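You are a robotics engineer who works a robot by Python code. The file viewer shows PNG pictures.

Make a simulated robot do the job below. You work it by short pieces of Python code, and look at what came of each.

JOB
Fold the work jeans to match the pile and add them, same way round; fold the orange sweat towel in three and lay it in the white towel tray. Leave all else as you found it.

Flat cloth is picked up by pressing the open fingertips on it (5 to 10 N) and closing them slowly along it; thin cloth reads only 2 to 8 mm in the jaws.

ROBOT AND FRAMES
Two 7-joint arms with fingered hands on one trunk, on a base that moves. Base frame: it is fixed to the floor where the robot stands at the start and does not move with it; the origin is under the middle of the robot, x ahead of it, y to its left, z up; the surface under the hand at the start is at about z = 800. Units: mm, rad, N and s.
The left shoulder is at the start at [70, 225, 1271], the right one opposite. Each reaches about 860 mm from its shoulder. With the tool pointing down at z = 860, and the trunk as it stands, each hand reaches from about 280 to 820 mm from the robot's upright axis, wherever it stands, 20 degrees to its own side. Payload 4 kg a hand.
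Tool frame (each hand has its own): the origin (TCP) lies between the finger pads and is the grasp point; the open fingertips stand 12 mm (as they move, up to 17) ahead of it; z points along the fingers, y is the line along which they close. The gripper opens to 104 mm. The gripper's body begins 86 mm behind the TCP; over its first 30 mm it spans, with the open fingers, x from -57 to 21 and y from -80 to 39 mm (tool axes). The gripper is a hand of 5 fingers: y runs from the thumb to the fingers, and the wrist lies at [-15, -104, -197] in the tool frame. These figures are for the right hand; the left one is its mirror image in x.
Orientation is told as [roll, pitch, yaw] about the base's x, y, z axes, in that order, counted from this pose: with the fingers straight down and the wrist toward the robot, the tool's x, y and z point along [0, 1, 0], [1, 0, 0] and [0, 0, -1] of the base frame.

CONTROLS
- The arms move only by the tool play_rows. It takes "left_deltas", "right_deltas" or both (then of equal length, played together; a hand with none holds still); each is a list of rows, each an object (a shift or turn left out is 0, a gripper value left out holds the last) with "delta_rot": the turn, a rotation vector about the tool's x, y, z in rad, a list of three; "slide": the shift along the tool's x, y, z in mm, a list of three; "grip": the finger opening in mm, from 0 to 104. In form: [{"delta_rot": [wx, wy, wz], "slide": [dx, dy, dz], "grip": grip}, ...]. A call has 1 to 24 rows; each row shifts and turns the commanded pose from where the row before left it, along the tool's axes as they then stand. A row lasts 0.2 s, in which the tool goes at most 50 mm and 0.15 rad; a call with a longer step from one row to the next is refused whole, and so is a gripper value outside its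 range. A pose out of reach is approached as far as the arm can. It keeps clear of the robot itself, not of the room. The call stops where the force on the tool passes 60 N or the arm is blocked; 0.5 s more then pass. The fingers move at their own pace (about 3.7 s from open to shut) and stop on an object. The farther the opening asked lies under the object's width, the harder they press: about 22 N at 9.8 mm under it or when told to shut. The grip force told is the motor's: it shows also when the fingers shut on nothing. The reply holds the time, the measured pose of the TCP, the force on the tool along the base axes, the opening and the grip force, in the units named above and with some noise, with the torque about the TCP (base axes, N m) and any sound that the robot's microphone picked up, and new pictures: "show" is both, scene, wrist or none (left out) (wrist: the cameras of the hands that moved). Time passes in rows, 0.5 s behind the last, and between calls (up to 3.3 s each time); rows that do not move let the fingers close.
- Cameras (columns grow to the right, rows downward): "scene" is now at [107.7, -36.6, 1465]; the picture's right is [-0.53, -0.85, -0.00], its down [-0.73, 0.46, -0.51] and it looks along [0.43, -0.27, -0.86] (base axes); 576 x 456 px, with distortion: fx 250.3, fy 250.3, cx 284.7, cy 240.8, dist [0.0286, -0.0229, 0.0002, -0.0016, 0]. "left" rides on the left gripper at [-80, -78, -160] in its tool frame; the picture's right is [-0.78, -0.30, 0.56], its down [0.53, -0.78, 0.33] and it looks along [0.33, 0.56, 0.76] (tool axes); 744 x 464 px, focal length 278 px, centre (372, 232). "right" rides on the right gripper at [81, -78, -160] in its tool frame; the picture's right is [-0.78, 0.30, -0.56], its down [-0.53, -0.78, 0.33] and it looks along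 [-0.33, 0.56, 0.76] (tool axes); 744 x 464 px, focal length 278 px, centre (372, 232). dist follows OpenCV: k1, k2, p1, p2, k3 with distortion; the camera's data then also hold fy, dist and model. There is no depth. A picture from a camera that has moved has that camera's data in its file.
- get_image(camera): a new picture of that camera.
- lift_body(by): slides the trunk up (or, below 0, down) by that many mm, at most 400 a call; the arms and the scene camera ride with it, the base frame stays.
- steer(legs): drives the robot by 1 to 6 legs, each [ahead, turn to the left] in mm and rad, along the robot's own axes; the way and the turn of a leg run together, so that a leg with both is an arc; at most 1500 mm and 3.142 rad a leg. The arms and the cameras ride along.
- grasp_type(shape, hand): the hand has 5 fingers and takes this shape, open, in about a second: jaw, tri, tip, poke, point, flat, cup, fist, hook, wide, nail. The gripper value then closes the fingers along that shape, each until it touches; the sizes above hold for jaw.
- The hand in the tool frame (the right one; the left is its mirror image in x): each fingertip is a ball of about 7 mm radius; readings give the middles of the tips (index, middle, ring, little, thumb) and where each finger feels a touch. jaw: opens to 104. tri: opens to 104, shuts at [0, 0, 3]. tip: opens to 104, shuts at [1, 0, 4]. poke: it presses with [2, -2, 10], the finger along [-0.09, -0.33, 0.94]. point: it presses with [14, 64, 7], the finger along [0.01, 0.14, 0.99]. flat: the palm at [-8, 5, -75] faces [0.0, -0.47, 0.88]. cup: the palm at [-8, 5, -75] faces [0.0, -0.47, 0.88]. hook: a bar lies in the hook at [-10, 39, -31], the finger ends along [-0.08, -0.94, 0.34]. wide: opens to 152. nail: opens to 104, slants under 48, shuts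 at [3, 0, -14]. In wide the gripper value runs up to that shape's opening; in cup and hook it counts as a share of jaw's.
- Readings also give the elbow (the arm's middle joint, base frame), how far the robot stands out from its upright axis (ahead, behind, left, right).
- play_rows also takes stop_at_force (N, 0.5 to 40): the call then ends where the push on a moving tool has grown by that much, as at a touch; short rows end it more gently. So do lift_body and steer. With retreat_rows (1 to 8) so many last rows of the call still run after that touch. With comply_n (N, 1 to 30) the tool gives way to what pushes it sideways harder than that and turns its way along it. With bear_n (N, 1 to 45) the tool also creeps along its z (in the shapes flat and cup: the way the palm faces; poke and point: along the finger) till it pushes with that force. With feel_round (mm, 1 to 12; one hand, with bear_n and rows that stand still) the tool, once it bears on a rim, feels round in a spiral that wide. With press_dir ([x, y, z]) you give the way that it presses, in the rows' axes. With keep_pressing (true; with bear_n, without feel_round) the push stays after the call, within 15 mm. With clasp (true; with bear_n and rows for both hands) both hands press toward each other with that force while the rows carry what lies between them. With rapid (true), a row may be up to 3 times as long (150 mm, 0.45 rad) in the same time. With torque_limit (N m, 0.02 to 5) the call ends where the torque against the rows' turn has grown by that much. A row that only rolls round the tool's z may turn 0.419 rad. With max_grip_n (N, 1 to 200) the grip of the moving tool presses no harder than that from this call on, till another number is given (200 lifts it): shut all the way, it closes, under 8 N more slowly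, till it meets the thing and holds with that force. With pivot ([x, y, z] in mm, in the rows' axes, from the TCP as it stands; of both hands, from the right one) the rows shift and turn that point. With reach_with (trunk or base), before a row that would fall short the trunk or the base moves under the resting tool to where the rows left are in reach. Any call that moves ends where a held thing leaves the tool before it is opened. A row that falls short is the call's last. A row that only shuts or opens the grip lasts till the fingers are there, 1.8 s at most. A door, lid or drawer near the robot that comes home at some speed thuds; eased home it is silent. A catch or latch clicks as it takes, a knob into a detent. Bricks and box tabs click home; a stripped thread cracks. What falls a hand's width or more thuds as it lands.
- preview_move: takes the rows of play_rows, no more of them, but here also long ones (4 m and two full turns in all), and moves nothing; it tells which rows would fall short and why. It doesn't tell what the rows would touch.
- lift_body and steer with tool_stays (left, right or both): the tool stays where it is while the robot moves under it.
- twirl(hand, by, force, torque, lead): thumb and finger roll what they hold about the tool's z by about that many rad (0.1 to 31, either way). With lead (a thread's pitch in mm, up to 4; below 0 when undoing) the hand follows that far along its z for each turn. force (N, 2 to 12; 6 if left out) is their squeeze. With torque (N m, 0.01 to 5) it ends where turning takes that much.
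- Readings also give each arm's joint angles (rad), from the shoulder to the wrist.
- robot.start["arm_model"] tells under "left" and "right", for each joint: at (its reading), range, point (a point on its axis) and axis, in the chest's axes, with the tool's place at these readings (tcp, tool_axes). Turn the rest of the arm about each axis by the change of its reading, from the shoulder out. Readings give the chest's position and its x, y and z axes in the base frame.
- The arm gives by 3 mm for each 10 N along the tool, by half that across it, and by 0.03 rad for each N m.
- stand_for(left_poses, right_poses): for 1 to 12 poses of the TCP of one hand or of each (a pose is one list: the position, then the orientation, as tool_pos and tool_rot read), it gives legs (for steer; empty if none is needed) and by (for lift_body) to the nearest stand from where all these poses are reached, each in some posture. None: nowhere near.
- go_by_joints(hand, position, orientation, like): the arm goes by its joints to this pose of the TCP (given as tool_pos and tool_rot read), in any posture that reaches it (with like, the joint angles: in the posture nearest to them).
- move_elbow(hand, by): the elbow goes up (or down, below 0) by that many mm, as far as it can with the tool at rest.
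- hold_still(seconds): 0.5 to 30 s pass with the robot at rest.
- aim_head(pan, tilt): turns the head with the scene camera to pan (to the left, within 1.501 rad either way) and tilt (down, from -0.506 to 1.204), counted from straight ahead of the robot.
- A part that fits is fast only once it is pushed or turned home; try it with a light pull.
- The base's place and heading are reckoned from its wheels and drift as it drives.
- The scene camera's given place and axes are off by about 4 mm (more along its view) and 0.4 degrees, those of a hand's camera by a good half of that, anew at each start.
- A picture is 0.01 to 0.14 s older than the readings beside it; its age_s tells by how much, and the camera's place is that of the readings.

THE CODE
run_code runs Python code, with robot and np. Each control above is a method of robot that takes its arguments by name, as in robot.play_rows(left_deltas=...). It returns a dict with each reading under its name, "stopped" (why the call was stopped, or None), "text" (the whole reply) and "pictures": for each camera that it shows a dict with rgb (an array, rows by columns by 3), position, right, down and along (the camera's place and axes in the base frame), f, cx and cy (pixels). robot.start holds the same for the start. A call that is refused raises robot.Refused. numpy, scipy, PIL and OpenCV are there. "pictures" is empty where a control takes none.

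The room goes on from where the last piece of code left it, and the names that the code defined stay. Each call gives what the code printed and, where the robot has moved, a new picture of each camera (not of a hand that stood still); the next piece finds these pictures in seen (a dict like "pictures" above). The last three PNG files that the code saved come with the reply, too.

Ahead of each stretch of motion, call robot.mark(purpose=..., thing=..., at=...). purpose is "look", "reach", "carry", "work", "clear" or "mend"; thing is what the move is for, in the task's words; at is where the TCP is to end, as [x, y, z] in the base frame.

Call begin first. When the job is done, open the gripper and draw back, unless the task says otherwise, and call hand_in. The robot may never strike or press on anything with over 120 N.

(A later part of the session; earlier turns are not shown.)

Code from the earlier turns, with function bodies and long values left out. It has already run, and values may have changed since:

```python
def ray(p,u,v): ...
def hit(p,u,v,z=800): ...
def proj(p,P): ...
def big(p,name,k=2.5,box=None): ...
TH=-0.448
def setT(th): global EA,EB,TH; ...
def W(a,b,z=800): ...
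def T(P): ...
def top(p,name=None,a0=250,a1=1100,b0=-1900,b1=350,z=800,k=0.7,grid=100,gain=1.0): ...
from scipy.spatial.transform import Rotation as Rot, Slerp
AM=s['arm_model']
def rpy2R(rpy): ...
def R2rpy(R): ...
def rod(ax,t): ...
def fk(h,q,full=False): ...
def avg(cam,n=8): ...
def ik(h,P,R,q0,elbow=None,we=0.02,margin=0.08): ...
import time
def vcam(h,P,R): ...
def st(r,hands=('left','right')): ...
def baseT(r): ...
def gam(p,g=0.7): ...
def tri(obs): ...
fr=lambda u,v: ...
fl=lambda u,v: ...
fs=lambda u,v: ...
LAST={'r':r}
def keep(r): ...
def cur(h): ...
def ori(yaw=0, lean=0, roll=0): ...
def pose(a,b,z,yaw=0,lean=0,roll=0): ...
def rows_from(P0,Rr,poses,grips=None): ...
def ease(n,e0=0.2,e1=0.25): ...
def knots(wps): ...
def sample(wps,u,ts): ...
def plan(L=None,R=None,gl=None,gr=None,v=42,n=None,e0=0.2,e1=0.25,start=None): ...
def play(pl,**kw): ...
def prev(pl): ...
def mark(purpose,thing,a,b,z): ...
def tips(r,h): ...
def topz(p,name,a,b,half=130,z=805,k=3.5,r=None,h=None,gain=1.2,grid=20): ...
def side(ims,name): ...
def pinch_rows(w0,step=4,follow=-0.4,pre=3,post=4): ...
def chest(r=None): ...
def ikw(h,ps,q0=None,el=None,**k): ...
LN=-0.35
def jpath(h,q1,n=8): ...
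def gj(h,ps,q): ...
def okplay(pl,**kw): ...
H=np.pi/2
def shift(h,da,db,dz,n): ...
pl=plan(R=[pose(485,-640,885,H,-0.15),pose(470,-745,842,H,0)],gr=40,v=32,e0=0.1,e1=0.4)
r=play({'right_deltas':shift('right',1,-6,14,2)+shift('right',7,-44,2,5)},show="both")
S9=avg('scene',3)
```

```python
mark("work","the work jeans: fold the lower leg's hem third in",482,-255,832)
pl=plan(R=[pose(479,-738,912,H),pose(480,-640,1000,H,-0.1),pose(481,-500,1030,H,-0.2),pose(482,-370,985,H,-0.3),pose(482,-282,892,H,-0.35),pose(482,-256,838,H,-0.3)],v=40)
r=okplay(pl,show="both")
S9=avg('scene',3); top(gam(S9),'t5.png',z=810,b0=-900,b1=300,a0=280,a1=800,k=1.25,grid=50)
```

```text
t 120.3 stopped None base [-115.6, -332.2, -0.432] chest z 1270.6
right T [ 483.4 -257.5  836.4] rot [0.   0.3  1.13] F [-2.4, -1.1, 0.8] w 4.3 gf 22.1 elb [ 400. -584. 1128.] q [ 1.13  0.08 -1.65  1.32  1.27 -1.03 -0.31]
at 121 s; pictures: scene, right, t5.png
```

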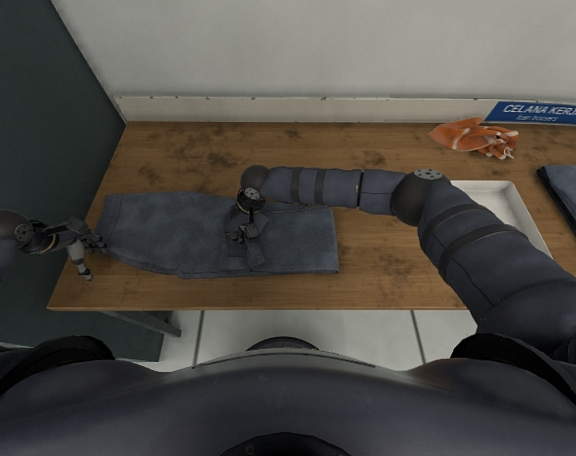

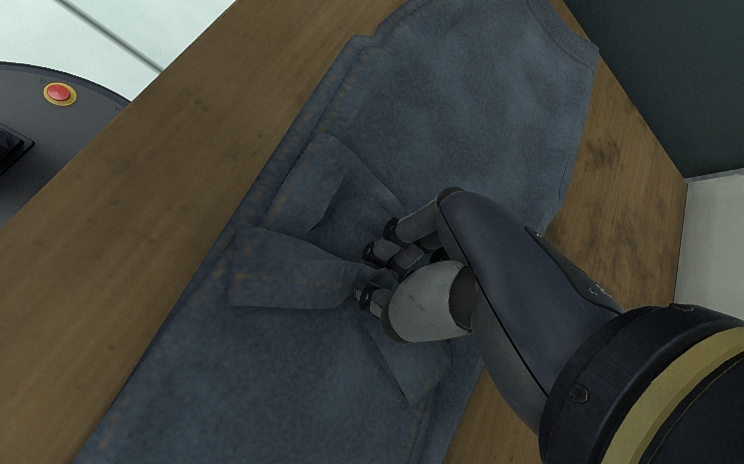

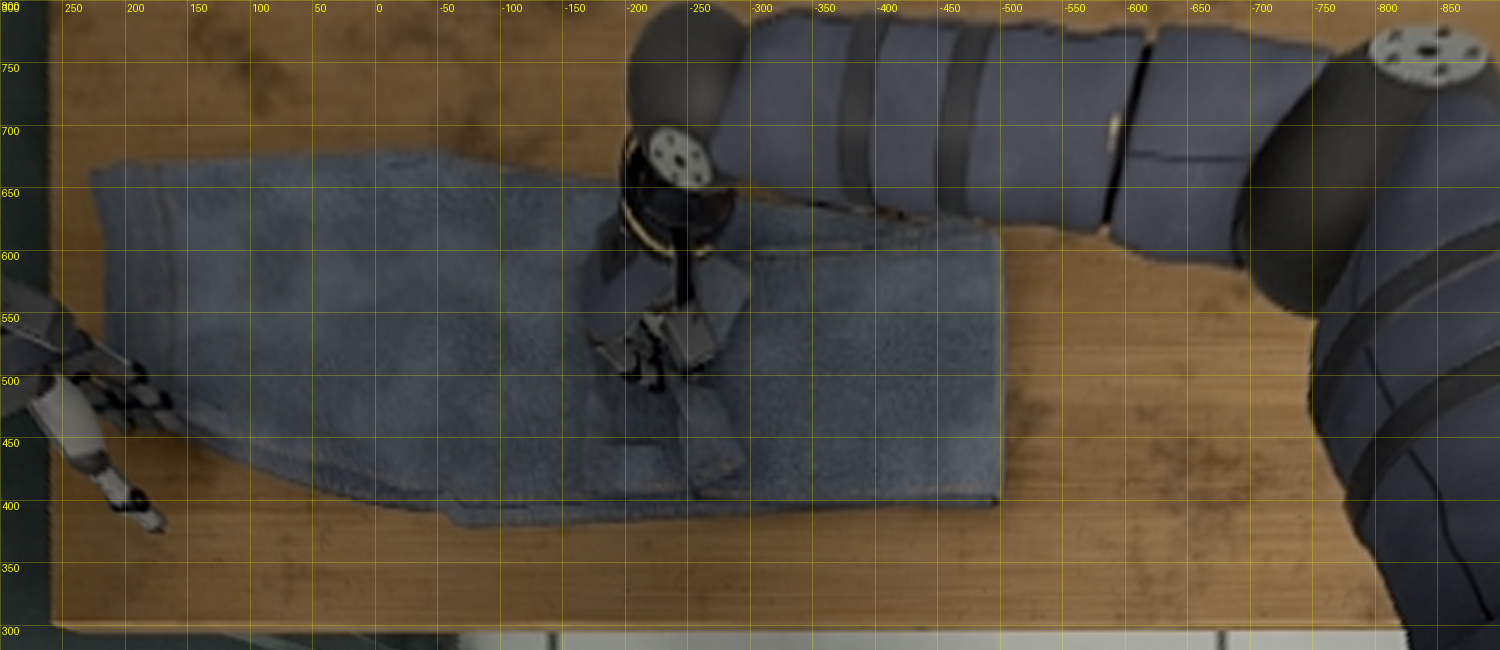

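```python
mark("clear","the work jeans: lower leg's hem",482,-170,900)
r=play({'right_deltas':[{'grip':30.0}]})
pl=plan(R=[pose(482,-246,830,H,0.1),pose(482,-205,830,H,0.12),pose(482,-178,850,H,0.1),pose(482,-170,895,H,0.0)],gr=55,v=14)
r=okplay(pl,show="both")
S9=avg('scene',3); top(gam(S9),'t5.png',z=810,b0=-900,b1=300,a0=280,a1=800,k=1.25,grid=50)
Rr=avg('right',3); big(gam(Rr),'r.png',3,(80,100,560,464))
```

```text
t 121.7 stopped None base [-115.6, -332.2, -0.432] chest z 1270.7
right T [ 483.5 -257.6  836.5] rot [0.   0.3  1.13] F [-2.1, -0.6, 0.6] w 29.7 gf 0.1 elb [ 400. -584. 1128.] q [ 1.13  0.08 -1.65  1.32  1.27 -1.03 -0.31]
t 128.7 stopped None base [-115.6, -332.2, -0.432] chest z 1270.1
right T [ 481.9 -169.9  895.4] rot [-0.   -0.    1.14] F [-0.5, 0.9, -0.1] w 55.4 gf 0.0 elb [ 398. -568. 1124.] q [ 1.11  0.03 -1.52  1.33  1.32 -0.87 -0.35]
at 129 s; pictures: scene, right, t5.png, r.png
```

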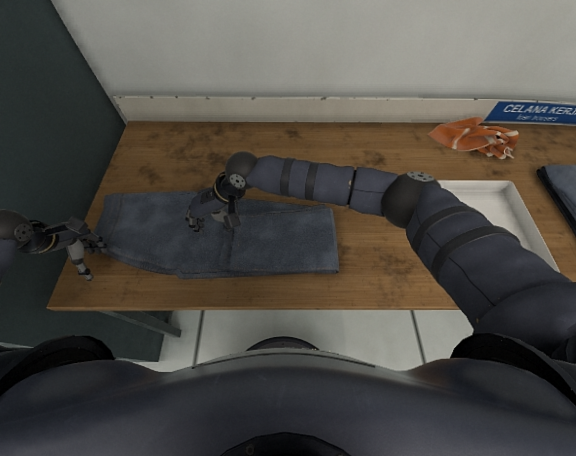

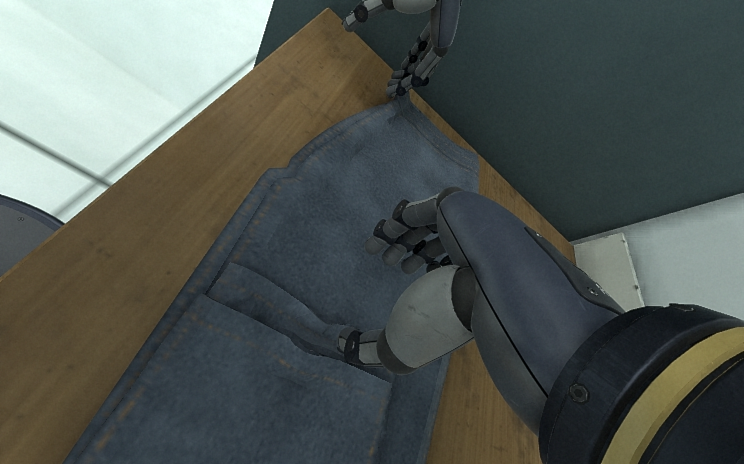

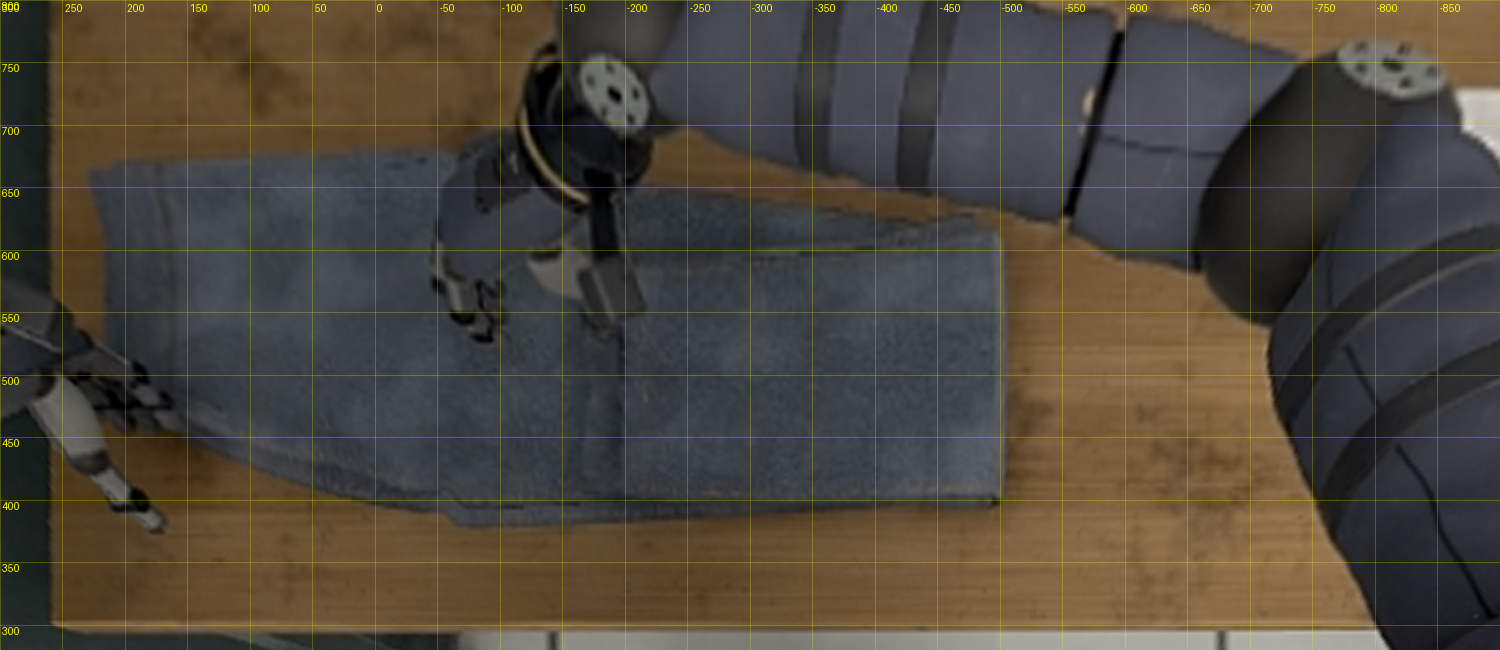

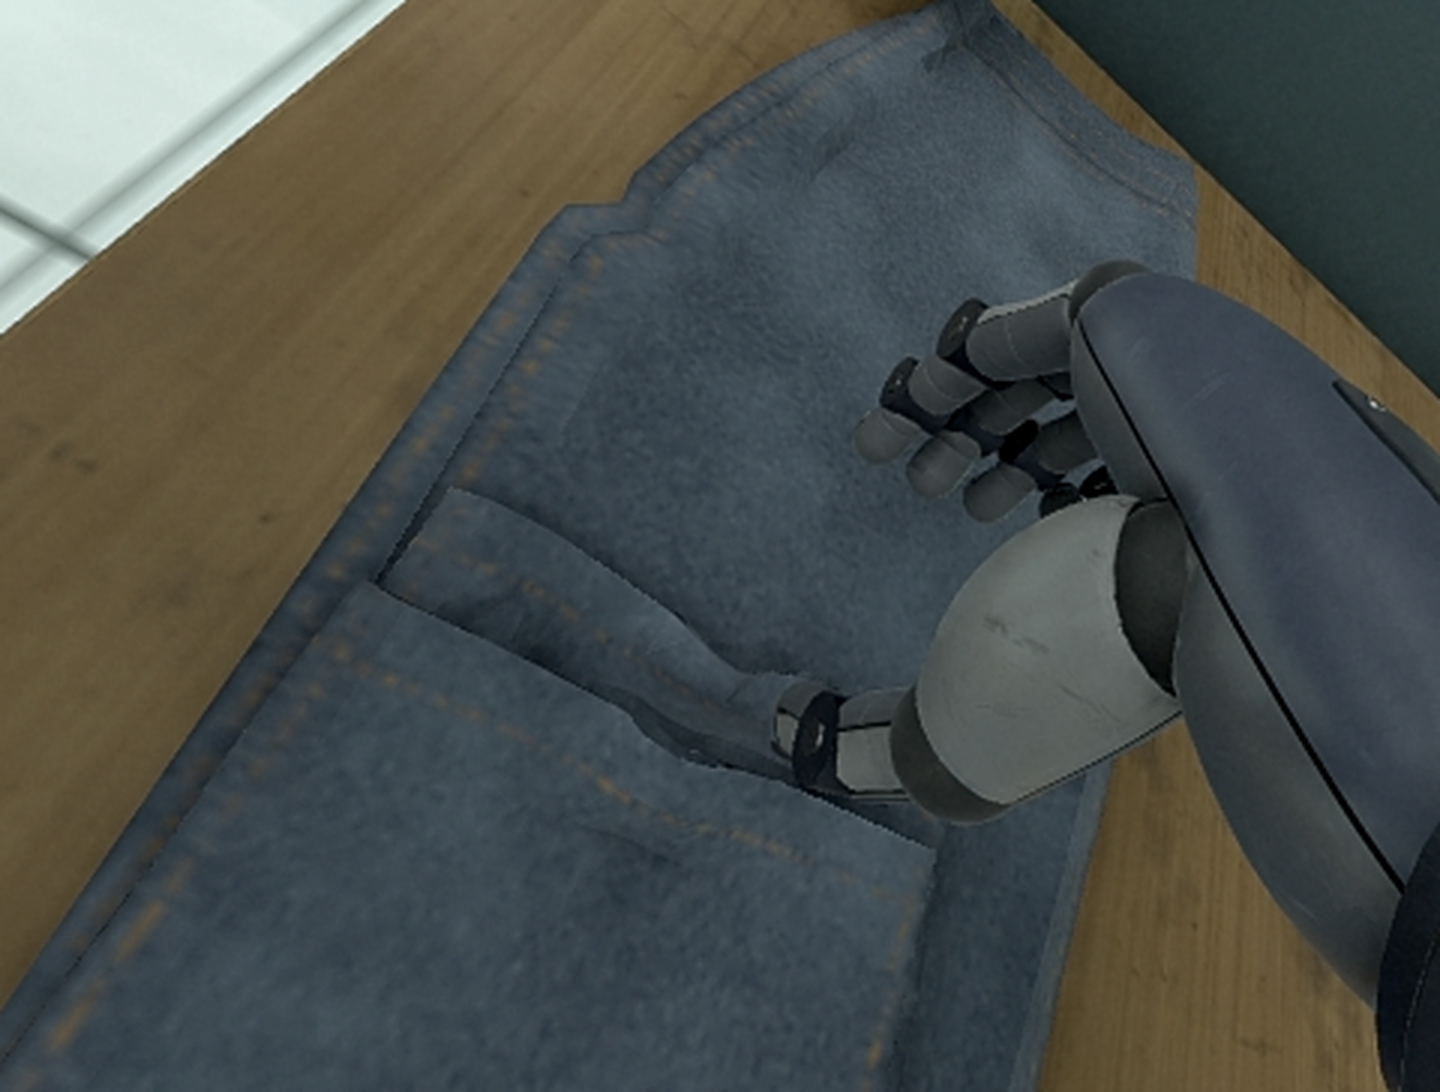

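```python
Ll=avg('left',3); topz(Ll,'z.png',560,130,half=170,z=803,k=2.8)
def vchest(a0,b0,hd,z=1271): return W(a0,b0,z),rod([0,0,1],TH+hd)
def ikv(h,ps,ch,q0,el=None,we=0.02):
    c,Rc=ch
    q,e,er,pts=ik(h,Rc.T@(ps[0]-c),Rc.T@ps[1],np.array(q0,float),None if el is None else np.array(el),we=we)
    return q,e,er,np.array([T(c+Rc@p) for p in pts])
seq=[pose(450,120,880,0.6,-0.2),pose(566,150,870,1.3,0),pose(566,183,815,H,-0.07),pose(566,100,950,H,0),pose(566,-160,1090,H,0),pose(566,-400,930,H,0.2),pose(566,-460,850,H,0.2),pose(566,-520,850,H,-0.15),pose(566,-540,910,1.3,-0.15)]
for ch in ((151,-371,-0.35),(150,-350,0)):
    q=np.array(LAST['r']['left_joint angles']); print(ch)
    for ps in seq:
        q,e,er,pts=ikv('left',ps,vchest(*ch),q); print(T(ps[0]).round(),q,round(e,1),round(er,3),'elb',pts[3].round(),'wr',pts[5].round())
```

```text
(151, -371, -0.35)
[450. 120. 880.] [-1.    0.29  1.05  2.13  0.77 -1.2   0.39] 0.0 0.0 elb [  92.    8. 1093.] wr [ 389.   97. 1094.]
[566. 150. 870.] [-0.47  0.4   0.83  1.97  0.05 -1.54  1.06] 0.0 0.0 elb [227.  -8. 999.] wr [ 524.   53. 1067.]
[566. 183. 815.] [-0.34  0.41  0.83  1.7  -0.01 -1.53  1.21] 0.0 0.0 elb [262. -18. 987.] wr [ 551.   93. 1019.]
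[566. 100. 950.] [ 0.01  0.2   0.9   2.16 -0.46 -1.93  0.78] 0.0 0.0 elb [ 337. -113.  951.] wr [ 551.   -4. 1147.]
[ 566. -160. 1090.] [ 0.62 -0.32  0.44  2.38 -1.54 -1.93  0.35] 66.1 0.078 elb [ 448. -342. 1025.] wr [ 568. -215. 1283.]
[ 566. -400.  930.] [-0.04 -0.32 -0.36  1.86 -1.21 -1.93  1.72] 81.4 0.312 elb [ 261. -289.  960.] wr [ 504. -462. 1046.]
[ 566. -460.  850.] [ 0.12 -0.32 -0.4   1.44 -0.95 -1.93  2.07] 75.8 0.27 elb [ 307. -307.  965.] wr [ 526. -527.  977.]
[ 566. -520.  850.] [ 0.25 -0.32 -0.47  1.37 -0.52 -1.93  2.3 ] 58.3 0.18 elb [ 345. -322.  975.] wr [ 543. -558. 1011.]
[ 566. -540.  910.] [ 0.21 -0.32 -0.54  1.58 -0.64 -1.93  1.97] 66.5 0.24 elb [ 331. -318.  972.] wr [ 516. -552. 1060.]
(150, -350, 0)
[450. 120. 880.] [-0.65  0.68  0.55  2.19  0.59 -1.36  0.63] 0.0 0.0 elb [  81.   90. 1062.] wr [ 389.   97. 1094.]
[566. 150. 870.] [-0.05  0.52  0.2   1.89 -0.07 -1.67  1.16] 0.0 0.0 elb [224.  41. 985.] wr [ 524.   53. 1067.]
[566. 183. 815.] [ 0.04  0.46  0.23  1.62 -0.12 -1.63  1.31] 0.0 0.0 elb [250.  27. 979.] wr [ 551.   93. 1019.]
[566. 100. 950.] [ 0.26  0.05  0.36  2.02 -0.69 -1.93  0.83] 0.0 0.0 elb [ 324. -100.  958.] wr [ 551.   -4. 1147.]
[ 566. -160. 1090.] [ 0.19 -0.32 -0.23  2.24 -1.24 -1.93  0.93] 81.4 0.3 elb [ 299. -233.  969.] wr [ 507. -233. 1200.]
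[ 566. -400.  930.] [ 0.06 -0.32 -0.73  1.64 -1.04 -1.93  1.83] 94.0 0.37 elb [ 252. -242.  963.] wr [ 480. -437. 1042.]
[ 566. -460.  850.] [ 1.16 -0.32 -1.87  1.    1.2  -1.93  2.92] 43.0 0.161 elb [ 499. -247. 1144.] wr [ 562. -532. 1038.]
[ 566. -520.  850.] [ 0.96 -0.32 -1.5   1.07  0.84 -1.93  2.92] 29.5 0.077 elb [ 472. -248. 1096.] wr [ 545. -549. 1068.]
[ 566. -540.  910.] [ 1.15 -0.32 -1.59  1.21  0.99 -1.93  2.81] 32.6 0.082 elb [ 499. -248. 1145.] wr [ 527. -557. 1126.]
at 129 s; pictures: z.png
```

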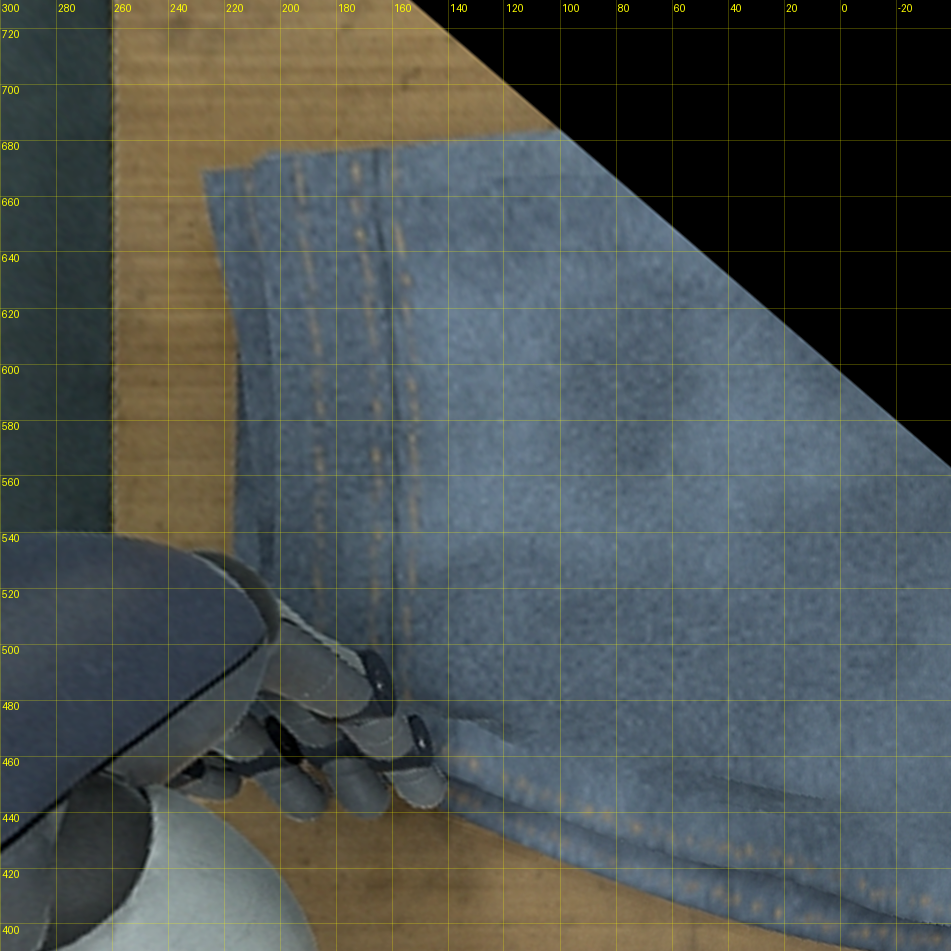

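```python
seq=[pose(482,-170,895,H,0),pose(530,0,900,H,0),pose(566,170,860,H,0),pose(566,183,815,H,-0.07),pose(566,110,950,H,0),pose(566,-160,1080,H,0),pose(566,-400,930,H,0.2),pose(566,-460,850,H,0.3),pose(566,-540,850,H,-0.2),pose(540,-560,900,H,0),pose(520,-520,840,H,0.6)]
rg=np.array(AM['right']['range'])
def arc(a0,b0,h0,L,th):
    if abs(th)<1e-6: return a0+L*np.cos(h0),b0+L*np.sin(h0),h0
    R=L/th; return a0+R*(np.sin(h0+th)-np.sin(h0)),b0-R*(np.cos(h0+th)-np.cos(h0)),h0+th
for L,th in ((200,0.6),(200,0.75),(200,0.9),(230,0.7)):
    ch=arc(34,-350,0,L,th); print(L,th,np.round(ch,2))
    q=np.array(LAST['r']['right_joint angles'])
    for ps in seq:
        q,e,er,pts=ikv('right',ps,vchest(*ch),q,[100,-450,-150],0.01); print('  ',T(ps[0]).round(),q,round(e,1),'m',np.minimum(q-rg[:,0],rg[:,1]-q).min().round(2),'elb',pts[3].round())
```

```text
200 0.6 [ 222.21 -291.78    0.6 ]
   [ 482. -170.  895.] [ 0.36  0.76 -1.16  2.43  0.38 -1.2   0.42] 1.5 m 0.08 elb [ 606. -559. 1037.]
   [530.  -0. 900.] [ 0.68  0.33 -1.17  1.92  0.58 -1.22  0.33] 0.0 m 0.59 elb [ 629. -396. 1029.]
   [566. 170. 860.] [ 0.88 -0.12 -1.18  1.05  0.71 -0.93  0.07] 0.0 m 0.28 elb [ 586. -245. 1071.]
   [566. 183. 815.] [ 0.9  -0.26 -1.19  0.73  0.77 -0.84 -0.06] 0.0 m 0.14 elb [ 555. -211. 1082.]
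   [566. 110. 950.] [ 0.92  0.08 -1.13  1.52  0.73 -1.21  0.23] 0.0 m 0.48 elb [ 633. -293. 1078.]
   [ 566. -160. 1080.] [ 0.82  0.71 -0.71  2.43  1.16 -1.58  0.38] 9.4 m 0.08 elb [ 688. -495. 1106.]
   [ 566. -400.  930.] [ 0.69  1.92 -1.74  2.42 -0.02  0.16  0.75] 0.0 m 0.09 elb [ 534. -735. 1341.]
   [ 566. -460.  850.] [ 0.48  1.74 -1.85  2.06  0.61  0.55 -0.03] 0.0 m 0.45 elb [ 575. -721. 1301.]
   [ 566. -540.  850.] [ 0.26  1.89 -1.59  2.23  0.58  0.03  0.05] 0.0 m 0.28 elb [ 569. -714. 1354.]
   [ 540. -560.  900.] [-1.07  2.23 -1.    2.22  1.35  1.07 -0.63] 0.0 m 0.08 elb [ 701. -564. 1352.]
   [ 520. -520.  840.] [-0.8   1.56 -0.92  1.72  0.66  1.21 -0.22] 0.0 m 0.35 elb [ 589. -713. 1250.]
200 0.75 [ 215.77 -278.45    0.75]
   [ 482. -170.  895.] [ 0.02  0.84 -0.83  2.43  0.38 -1.1   0.32] 27.8 m 0.08 elb [ 594. -557. 1041.]
   [530.  -0. 900.] [ 0.6   0.54 -1.09  2.07  0.55 -1.22  0.42] 0.0 m 0.44 elb [ 652. -389. 1036.]
   [566. 170. 860.] [ 0.84  0.13 -1.15  1.31  0.67 -0.98  0.21] 0.0 m 0.53 elb [ 621. -243. 1058.]
   [566. 183. 815.] [ 0.85  0.02 -1.18  1.06  0.71 -0.92  0.13] 0.0 m 0.43 elb [ 598. -215. 1059.]
   [566. 110. 950.] [ 0.87  0.31 -1.08  1.72  0.72 -1.24  0.33] 0.0 m 0.71 elb [ 661. -285. 1073.]
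   [ 566. -160. 1080.] [ 0.61  0.84 -0.4   2.43  1.27 -1.64  0.29] 34.1 m 0.08 elb [ 690. -472. 1097.]
   [ 566. -400.  930.] [-0.28  2.05 -1.31  2.38  1.19  0.7  -0.46] 0.0 m 0.13 elb [ 656. -587. 1401.]
   [ 566. -460.  850.] [-1.07  1.84 -0.81  2.    1.16  1.08 -0.48] 0.0 m 0.08 elb [ 693. -581. 1295.]
   [ 566. -540.  850.] [-1.07  2.07 -0.94  2.17  1.59  0.85 -0.72] 0.0 m 0.08 elb [ 720. -522. 1330.]
   [ 540. -560.  900.] [-1.07  2.05 -1.18  2.12  1.3   1.2  -0.65] 0.0 m 0.08 elb [ 715. -533. 1329.]
   [ 520. -520.  840.] [ 0.44  1.46 -2.49  1.61  0.9   1.51 -0.42] 0.0 m 0.08 elb [ 648. -630. 1220.]
200 0.9 [ 208.07 -265.91    0.9 ]
   [ 482. -170.  895.] [-0.39  0.95 -0.49  2.43  0.38 -0.88  0.29] 47.4 m 0.08 elb [ 596. -561. 1080.]
   [530.  -0. 900.] [ 0.47  0.74 -0.97  2.21  0.52 -1.19  0.49] 0.0 m 0.3 elb [ 670. -385. 1049.]
   [566. 170. 860.] [ 0.78  0.37 -1.09  1.52  0.65 -1.01  0.32] 0.0 m 0.77 elb [ 649. -238. 1053.]
   [566. 183. 815.] [ 0.79  0.28 -1.13  1.31  0.67 -0.95  0.26] 0.0 m 0.68 elb [ 631. -213. 1050.]
   [566. 110. 950.] [ 0.79  0.54 -0.99  1.89  0.72 -1.25  0.4 ] 0.0 m 0.62 elb [ 682. -279. 1073.]
   [ 566. -160. 1080.] [ 0.23  1.02  0.06  2.43  1.44 -1.58  0.17] 54.0 m 0.08 elb [ 685. -480. 1108.]
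   [ 566. -400.  930.] [-0.63 -0.12  1.36  2.3   1.55 -1.93 -1.37] 0.0 m 0.08 elb [ 292. -487. 1002.]
   [ 566. -460.  850.] [-0.62 -0.1   1.38  1.9   1.52 -1.93 -1.74] 0.0 m 0.08 elb [ 298. -491. 1001.]
   [ 566. -540.  850.] [-0.64 -0.1   1.43  2.07  1.09 -1.93 -1.75] 0.0 m 0.08 elb [ 296. -496. 1005.]
   [ 540. -560.  900.] [-0.86 -0.06  1.5   2.    1.52 -1.93 -1.74] 0.0 m 0.08 elb [ 272. -545. 1053.]
   [ 520. -520.  840.] [-0.87  0.01  1.23  1.46  1.93 -1.93 -2.07] 0.0 m 0.08 elb [ 291. -559. 1054.]
230 0.7 [ 245.67 -272.73    0.7 ]
   [ 482. -170.  895.] [ 0.06  0.76 -0.97  2.43  0.28 -1.17  0.34] 33.0 m 0.08 elb [ 603. -547. 1021.]
   [530.  -0. 900.] [ 0.6   0.45 -1.15  2.09  0.49 -1.27  0.45] 0.0 m 0.43 elb [ 664. -382. 1025.]
   [566. 170. 860.] [ 0.82  0.06 -1.18  1.32  0.61 -1.01  0.25] 0.0 m 0.46 elb [ 633. -241. 1051.]
   [566. 183. 815.] [ 0.82 -0.05 -1.2   1.08  0.65 -0.94  0.17] 0.0 m 0.35 elb [ 610. -215. 1053.]
   [566. 110. 950.] [ 0.86  0.22 -1.12  1.73  0.67 -1.27  0.36] 0.0 m 0.63 elb [ 673. -280. 1065.]
   [ 566. -160. 1080.] [ 0.72  0.73 -0.53  2.43  1.24 -1.69  0.36] 43.8 m 0.08 elb [ 717. -446. 1091.]
   [ 566. -400.  930.] [-0.34  2.03 -1.27  2.43  1.25  0.69 -0.59] 0.4 m 0.08 elb [ 677. -600. 1392.]
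   [ 566. -460.  850.] [-1.07  1.83 -0.79  2.04  1.14  1.02 -0.54] 0.0 m 0.08 elb [ 704. -602. 1292.]
   [ 566. -540.  850.] [-1.07  2.06 -0.92  2.22  1.63  0.82 -0.84] 0.0 m 0.08 elb [ 735. -546. 1328.]
   [ 540. -560.  900.] [-1.07  2.04 -1.17  2.17  1.29  1.16 -0.73] 0.0 m 0.08 elb [ 731. -553. 1328.]
   [ 520. -520.  840.] [ 0.44  1.45 -2.49  1.64  0.86  1.47 -0.46] 0.0 m 0.08 elb [ 660. -645. 1219.]
at 129 s; pictures: none, as the robot has not moved
```

```python
def jac(h,q):
    p,Rt,pts,ax=fk(h,q,True); ax=ax/np.linalg.norm(ax,axis=1)[:,None]
    return p,Rt,pts,np.vstack([np.cross(ax,p-pts).T/300,ax.T])
def newton(h,P,R,q,it=25):
    for i in range(it):
        p,Rt,pts,J=jac(h,q); e=np.concatenate([(P-p)/300,Rot.from_matrix(R@Rt.T).as_rotvec()])
        if np.linalg.norm(e)<1e-3: return q,True
        dq=J.T@np.linalg.solve(J@J.T+1e-4*np.eye(6),e); q=q+dq*min(1,0.5/np.abs(dq).max())
    return q,False
def selfmotion(h,ps,ch,step=0.25):
    # all postures (normal wrist branch) along the elbow circle, with their margin to the joint limits
    c,Rc=ch; P=Rc.T@(ps[0]-c); R=Rc.T@ps[1]; rg=np.array(AM[h]['range']); out=[]
    for q0 in ([0.3,0.7,0,1.6,0.7,-1.3,0],[0.8,0.6,-1.2,1.5,1.2,-1.0,0],[-0.3,0.5,0.8,1.8,0,-1.3,1]):
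        q,ok=newton(h,P,R,np.array(q0,float),60)
        if ok and q[3]>0.2: break
    else: return out
    for sg in (1,-1):
        qq=q.copy(); pv=None
        for i in range(28):
            p,Rt,pts,J=jac(h,qq); w=(qq+np.pi)%(2*np.pi)-np.pi
            out.append((np.minimum(w-rg[:,0],rg[:,1]-w).min(),w,T(c+Rc@pts[3])))
            nv=np.linalg.svd(J)[2][-1]
            nv=nv*(sg*np.sign(nv[2]) if pv is None else np.sign(nv@pv)); pv=nv
            qq,ok=newton(h,P,R,qq+step*nv)
            if not ok: break
    return out
def best(h,ps,ch):
    o=selfmotion(h,ps,ch)
    if not o: return -9,None,None
    return max(o,key=lambda x:x[0])
seqW=[pose(566,183,815,H,-0.07),pose(566,80,950,H,0),pose(566,-160,1000,H,0),pose(566,-380,930,H,0),pose(566,-460,850,H,0),pose(566,-540,860,H,-0.2)]
t0=time.time()
for h,chs in (('left',[(151,-371,-0.35),(150,-390,-0.6),(130,-400,-0.8),(100,-400,-0.9),(170,-430,-0.7)]),('right',[(222,-292,0.6),(180,-280,0.8),(150,-200,0.5),(130,-150,0.3),(170,-150,0.2)])):
    for ch in chs:
        print(h,ch,np.array([best(h,ps,vchest(*ch))[0] for ps in seqW]))
print(time.time()-t0)
```

```text
left (151, -371, -0.35) [ 0.55  0.31 -0.05  0.16  0.07  0.04]
left (150, -390, -0.6) [ 0.69  0.33 -0.02  0.3   0.25  0.23]
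left (130, -400, -0.8) [ 0.69  0.45 -0.04  0.29  0.3   0.29]
left (100, -400, -0.9) [0.71 0.56 0.04 0.21 0.24 0.24]
left (170, -430, -0.7) [ 0.71  0.42 -0.12  0.2   0.39  0.39]
right (222, -292, 0.6) [ 0.16  0.64  0.07 -0.02  0.26  0.26]
right (180, -280, 0.8) [0.56 0.71 0.01 0.07 0.38 0.4 ]
right (150, -200, 0.5) [0.38 0.78 0.18 0.3  0.48 0.37]
right (130, -150, 0.3) [0.25 0.72 0.35 0.5  0.68 0.58]
right (170, -150, 0.2) [0.14 0.58 0.29 0.42 0.7  0.63]
1.7774748802185059
at 129 s; pictures: none, as the robot has not moved
```

```python
seqW=[pose(566,183,815,H,-0.07),pose(566,80,950,H,-0.2),pose(566,-30,1000,H,-0.3),pose(566,-160,1020,H,-0.4),pose(566,-280,995,H,-0.3),pose(566,-380,930,H,-0.1),pose(566,-460,850,H,0.1),pose(566,-540,860,H,-0.2)]
for ch in [(150,-390,-0.6),(140,-400,-0.75),(120,-400,-0.8)]:
    print(ch)
    for ps in seqW:
        m,q,el=best('left',ps,vchest(*ch)); print('  ',T(ps[0]).round(),round(m,2),q,el.round())
print(arc(34,-350,0,120,-0.75))
```

```text
(150, -390, -0.6)
   [566. 183. 815.] 0.69 [ 0.35  0.29  1.87  1.61 -0.54 -1.2   0.21] [ 481. -207.  977.]
   [566.  80. 950.] 0.42 [ 2.55  0.8   1.86  2.09 -0.23 -0.16 -2.03] [ 580. -108. 1447.]
   [ 566.  -30. 1000.] 0.15 [ 2.67  0.52  1.96  2.36  0.42 -0.07 -2.6 ] [ 546. -169. 1514.]
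   [ 566. -160. 1020.] -0.03 [-1.11  1.    1.14  2.54  1.27 -1.96  2.57] [ 379.   74. 1191.]
   [ 566. -280.  995.] 0.0 [ 1.66  1.41 -1.93  2.51  1.41 -1.75 -3.  ] [ 575.  -17. 1270.]
   [ 566. -380.  930.] 0.3 [ 1.65  0.74 -2.15  2.16  1.56 -1.6  -2.71] [ 664. -213. 1280.]
   [ 566. -460.  850.] 0.23 [ 1.38  0.35 -2.08  1.64  1.61 -1.72 -2.77] [ 644. -338. 1201.]
   [ 566. -540.  860.] 0.23 [ 1.44  0.33 -2.03  1.65  1.57 -1.5  -2.77] [ 645. -346. 1221.]
(140, -400, -0.75)
   [566. 183. 815.] 0.71 [-0.05  0.32  1.86  1.49 -0.3  -1.3   0.47] [ 412. -180.  964.]
   [566.  80. 950.] 0.51 [ 2.3   0.92  1.71  2.   -1.16 -0.39 -0.98] [ 634. -177. 1392.]
   [ 566.  -30. 1000.] 0.22 [ 2.74  0.64  1.67  2.29 -1.01 -0.1  -1.25] [ 564. -197. 1503.]
   [ 566. -160. 1020.] -0.01 [ 2.74  0.4   1.98  2.53  0.39 -0.   -2.38] [ 534. -262. 1541.]
   [ 566. -280.  995.] -0.06 [ 1.95 -0.46  2.19  2.58 -1.51 -0.72  0.35] [ 463. -574. 1373.]
   [ 566. -380.  930.] 0.24 [ 1.48  1.07 -1.99  2.27  1.44 -1.72 -2.7 ] [ 663. -196. 1247.]
   [ 566. -460.  850.] 0.29 [ 1.4   0.58 -2.11  1.78  1.59 -1.66 -2.71] [ 662. -352. 1211.]
   [ 566. -540.  860.] 0.3 [ 1.46  0.57 -2.06  1.8   1.54 -1.46 -2.7 ] [ 664. -359. 1230.]
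(120, -400, -0.8)
   [566. 183. 815.] 0.69 [-0.2   0.33  1.79  1.42 -0.21 -1.31  0.62] [ 376. -160.  972.]
   [566.  80. 950.] 0.57 [ 2.33  0.96  1.67  1.94 -1.28 -0.38 -0.85] [ 621. -187. 1388.]
   [ 566.  -30. 1000.] 0.28 [ 2.67  0.67  1.64  2.23 -1.51 -0.16 -0.7 ] [ 567. -222. 1491.]
   [ 566. -160. 1020.] 0.05 [ 2.86  0.47  1.91  2.47  1.9  -0.11  2.34] [ 508. -239. 1544.]
   [ 566. -280.  995.] -0.02 [-0.98  1.19  0.83  2.54  1.26 -1.98  3.01] [ 495.  -16. 1199.]
   [ 566. -380.  930.] 0.25 [ 1.75  1.1  -2.3   2.26  1.47 -1.59 -2.75] [ 650. -211. 1287.]
   [ 566. -460.  850.] 0.25 [ 1.39  0.67 -2.11  1.78  1.57 -1.66 -2.75] [ 651. -349. 1213.]
   [ 566. -540.  860.] 0.26 [ 1.56  0.61 -2.21  1.8   1.6  -1.36 -2.74] [ 651. -373. 1257.]
(np.float64(143.06220160373346), np.float64(-392.92978098018864), -0.75)
at 129 s; pictures: none, as the robot has not moved
```

```python
def rel(x,y,z,yaw=0,lean=0,roll=0,r=None):
    a0,b0,hd=baseT(r or LAST['r']); return pose(a0+x*np.cos(hd)-y*np.sin(hd),b0+x*np.sin(hd)+y*np.cos(hd),z,hd+yaw,lean,roll)
mark("reach","the work jeans: waistband",566,183,816)
pl=plan(L=[rel(350,400,895,0.1,LN),rel(310,120,895,0,LN)],R=[rel(450,60,930,H-0.1),rel(450,-170,930,H-0.4)],v=45,gr=60)
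r=okplay(pl)
def sim_legs(b,legs):
    for L,th in legs: b=arc(*b,L,th)
    return b
from scipy.optimize import fsolve
def solve3(goal,L0=25,L2=25):
    b=baseT(LAST['r']); th0=np.arctan2(goal[1]-b[1],goal[0]-b[0])-b[2]
    mk=lambda x:[[L0,x[0]],[x[1],0],[L2,goal[2]-b[2]-x[0]]]
    x=fsolve(lambda x:np.array(sim_legs(b,mk(x))[:2])-goal[:2],[th0,np.hypot(goal[1]-b[1],goal[0]-b[0])]); return [[float(round(l,1)),float(round(t,3))] for l,t in mk(x)]
legs=solve3((138,-185,0.38),15,15); print(legs)
r=keep(robot.steer(legs=legs)); st(r); print(baseT(r))
S9=avg('scene',3); top(gam(S9),'t5.png',z=805,b0=-900,b1=300,a0=280,a1=1060,k=1.25,grid=50)
```

```text
t 131.7 stopped None base [-115.6, -332.2, -0.432] chest z 1269.9
left T [ 344.6 -229.9  895.1] rot [ 0.    0.35 -0.43] F [1.7, -0.3, -0.5] w 78.5 gf 0.0 elb [155.  11. 975.] q [ 0.13  0.47 -0.69  2.38  0.26 -1.93  0.88]
right T [ 485.5 -519.6  930.8] rot [ 0.   -0.    0.74] F [-0.7, 0.3, 0.5] w 60.1 gf 0.1 elb [ 262. -855. 1187.] q [ 1.08  1.05 -1.43  1.97  1.44 -0.78 -0.34]
[[15.0, 1.073], [168.3, 0.0], [15.0, -0.694]]
t 138.0 stopped None base [39.1, -227.5, -0.051] chest z 1269.9
left T [377.4  41.7 894.4] rot [ 0.    0.35 -0.05] F [0.9, -0.5, -0.5] w 78.5 gf 0.2 elb [111. 196. 975.] q [ 0.13  0.47 -0.7   2.38  0.26 -1.92  0.88]
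right T [ 615.7 -175.2  930.2] rot [0.   0.   1.12] F [-0.1, -1.5, 0.4] w 60.1 gf 0.1 elb [ 532. -569. 1187.] q [ 1.07  1.05 -1.43  1.97  1.44 -0.78 -0.34]
(np.float64(130.9495509831891), np.float64(-190.09806705303754), 0.382)
at 138 s; pictures: scene, right, left, t5.png
```

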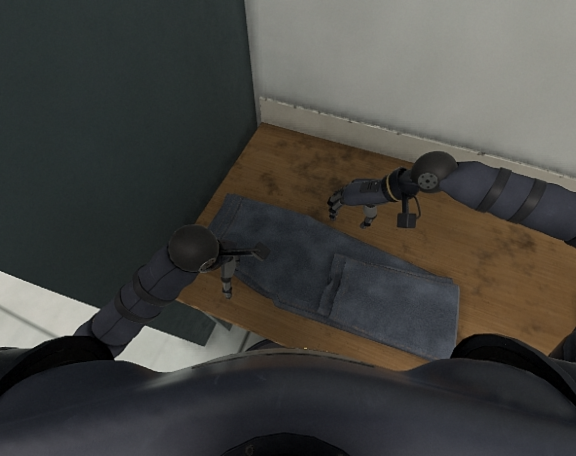

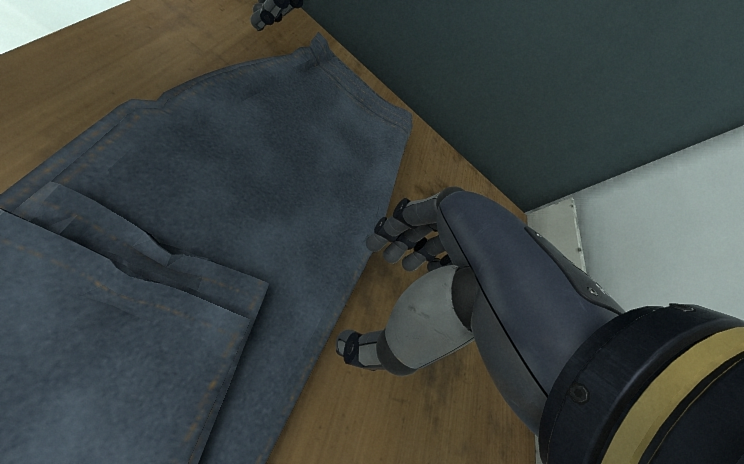

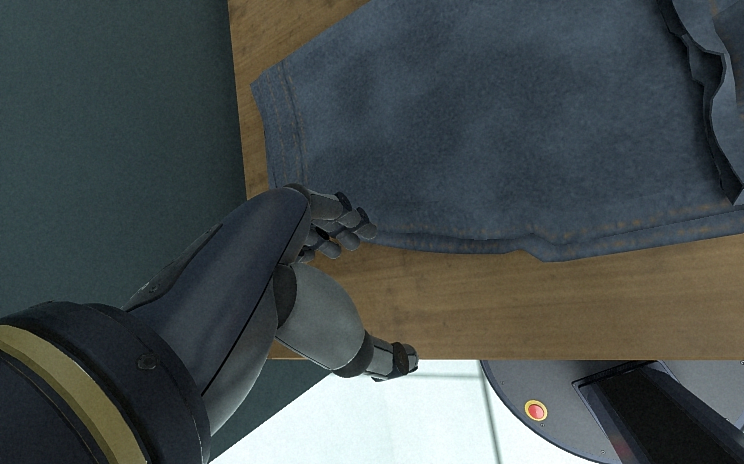

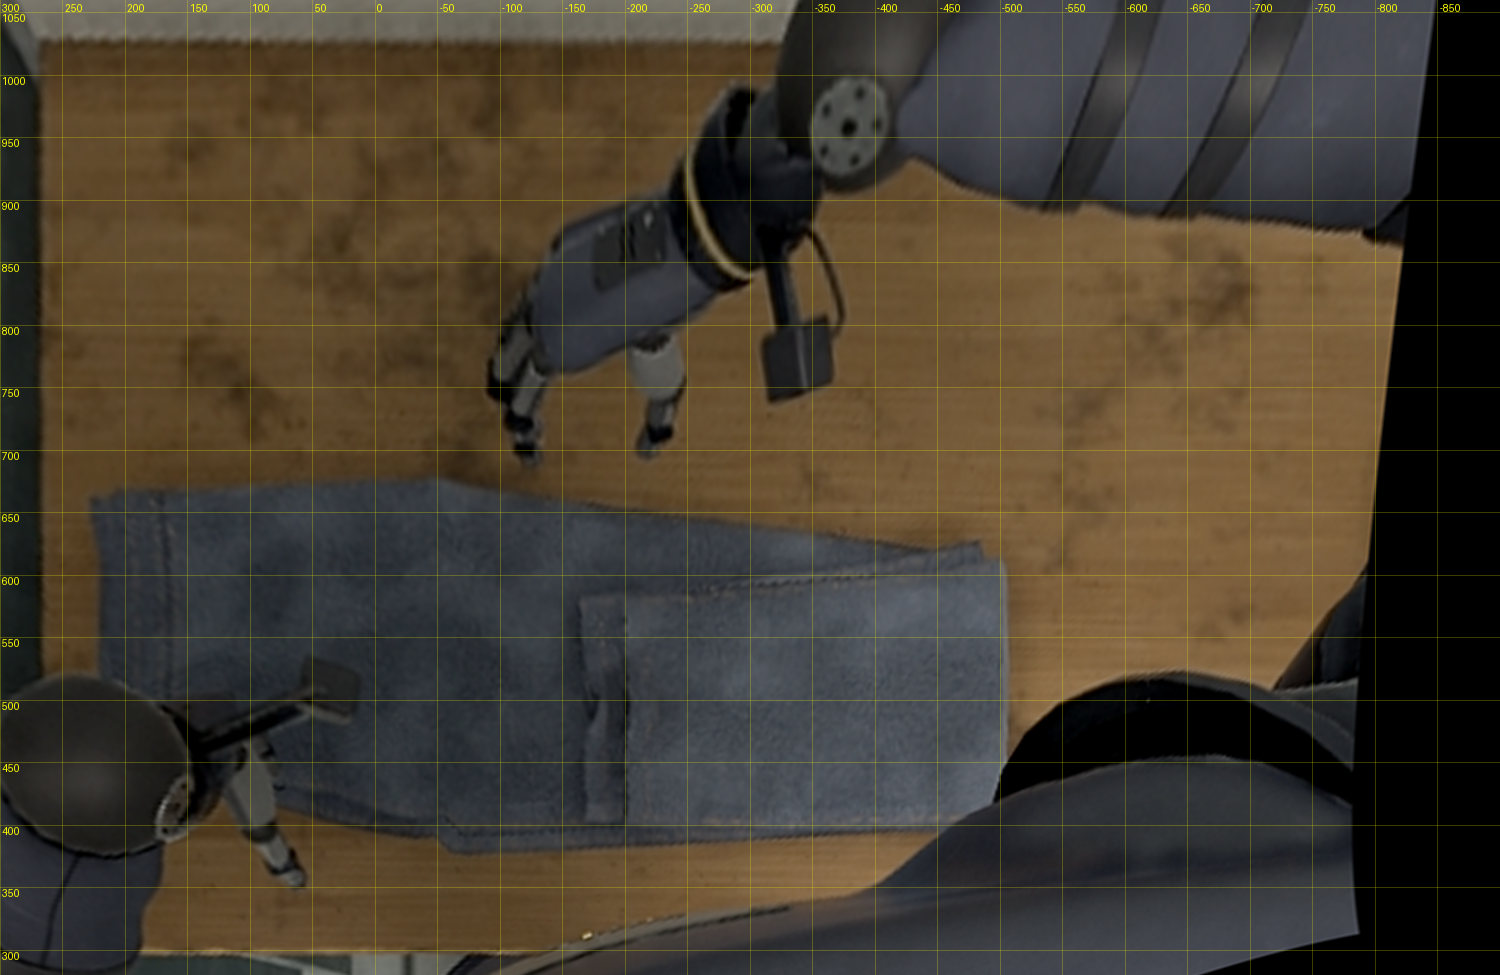

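```python
pl=plan(L=[pose(310,95,868,0.38,LN)],R=[pose(590,20,905,H),pose(562,168,848,H,-0.03)],v=38,gr=56,e1=0.4)
r=okplay(pl,show="both")
topz(r['pictures']['right'],'z.png',560,160,half=140,z=803,r=r,h='right',k=3.2);
big(gam(r['pictures']['scene']),'s.png',5,(130,130,330,300))
```

```text
t 141.1 stopped None base [39.1, -227.5, -0.051] chest z 1270.1
left T [309.6  95.3 868. ] rot [-0.    0.35 -0.05] F [1.6, -1.4, 0.0] w 78.5 gf 0.0 elb [   8.  244. 1027.] q [-0.17  0.77 -0.52  2.48  0.32 -1.64  0.88]
right T [561.  168.6 848.3] rot [0.   0.03 1.14] F [-0.5, -0.7, 1.8] w 56.4 gf 0.1 elb [ 535. -231. 1112.] q [ 1.07 -0.05 -1.5   1.04  1.15 -0.78 -0.11]
at 141 s; pictures: scene, right, left, z.png, s.png
```

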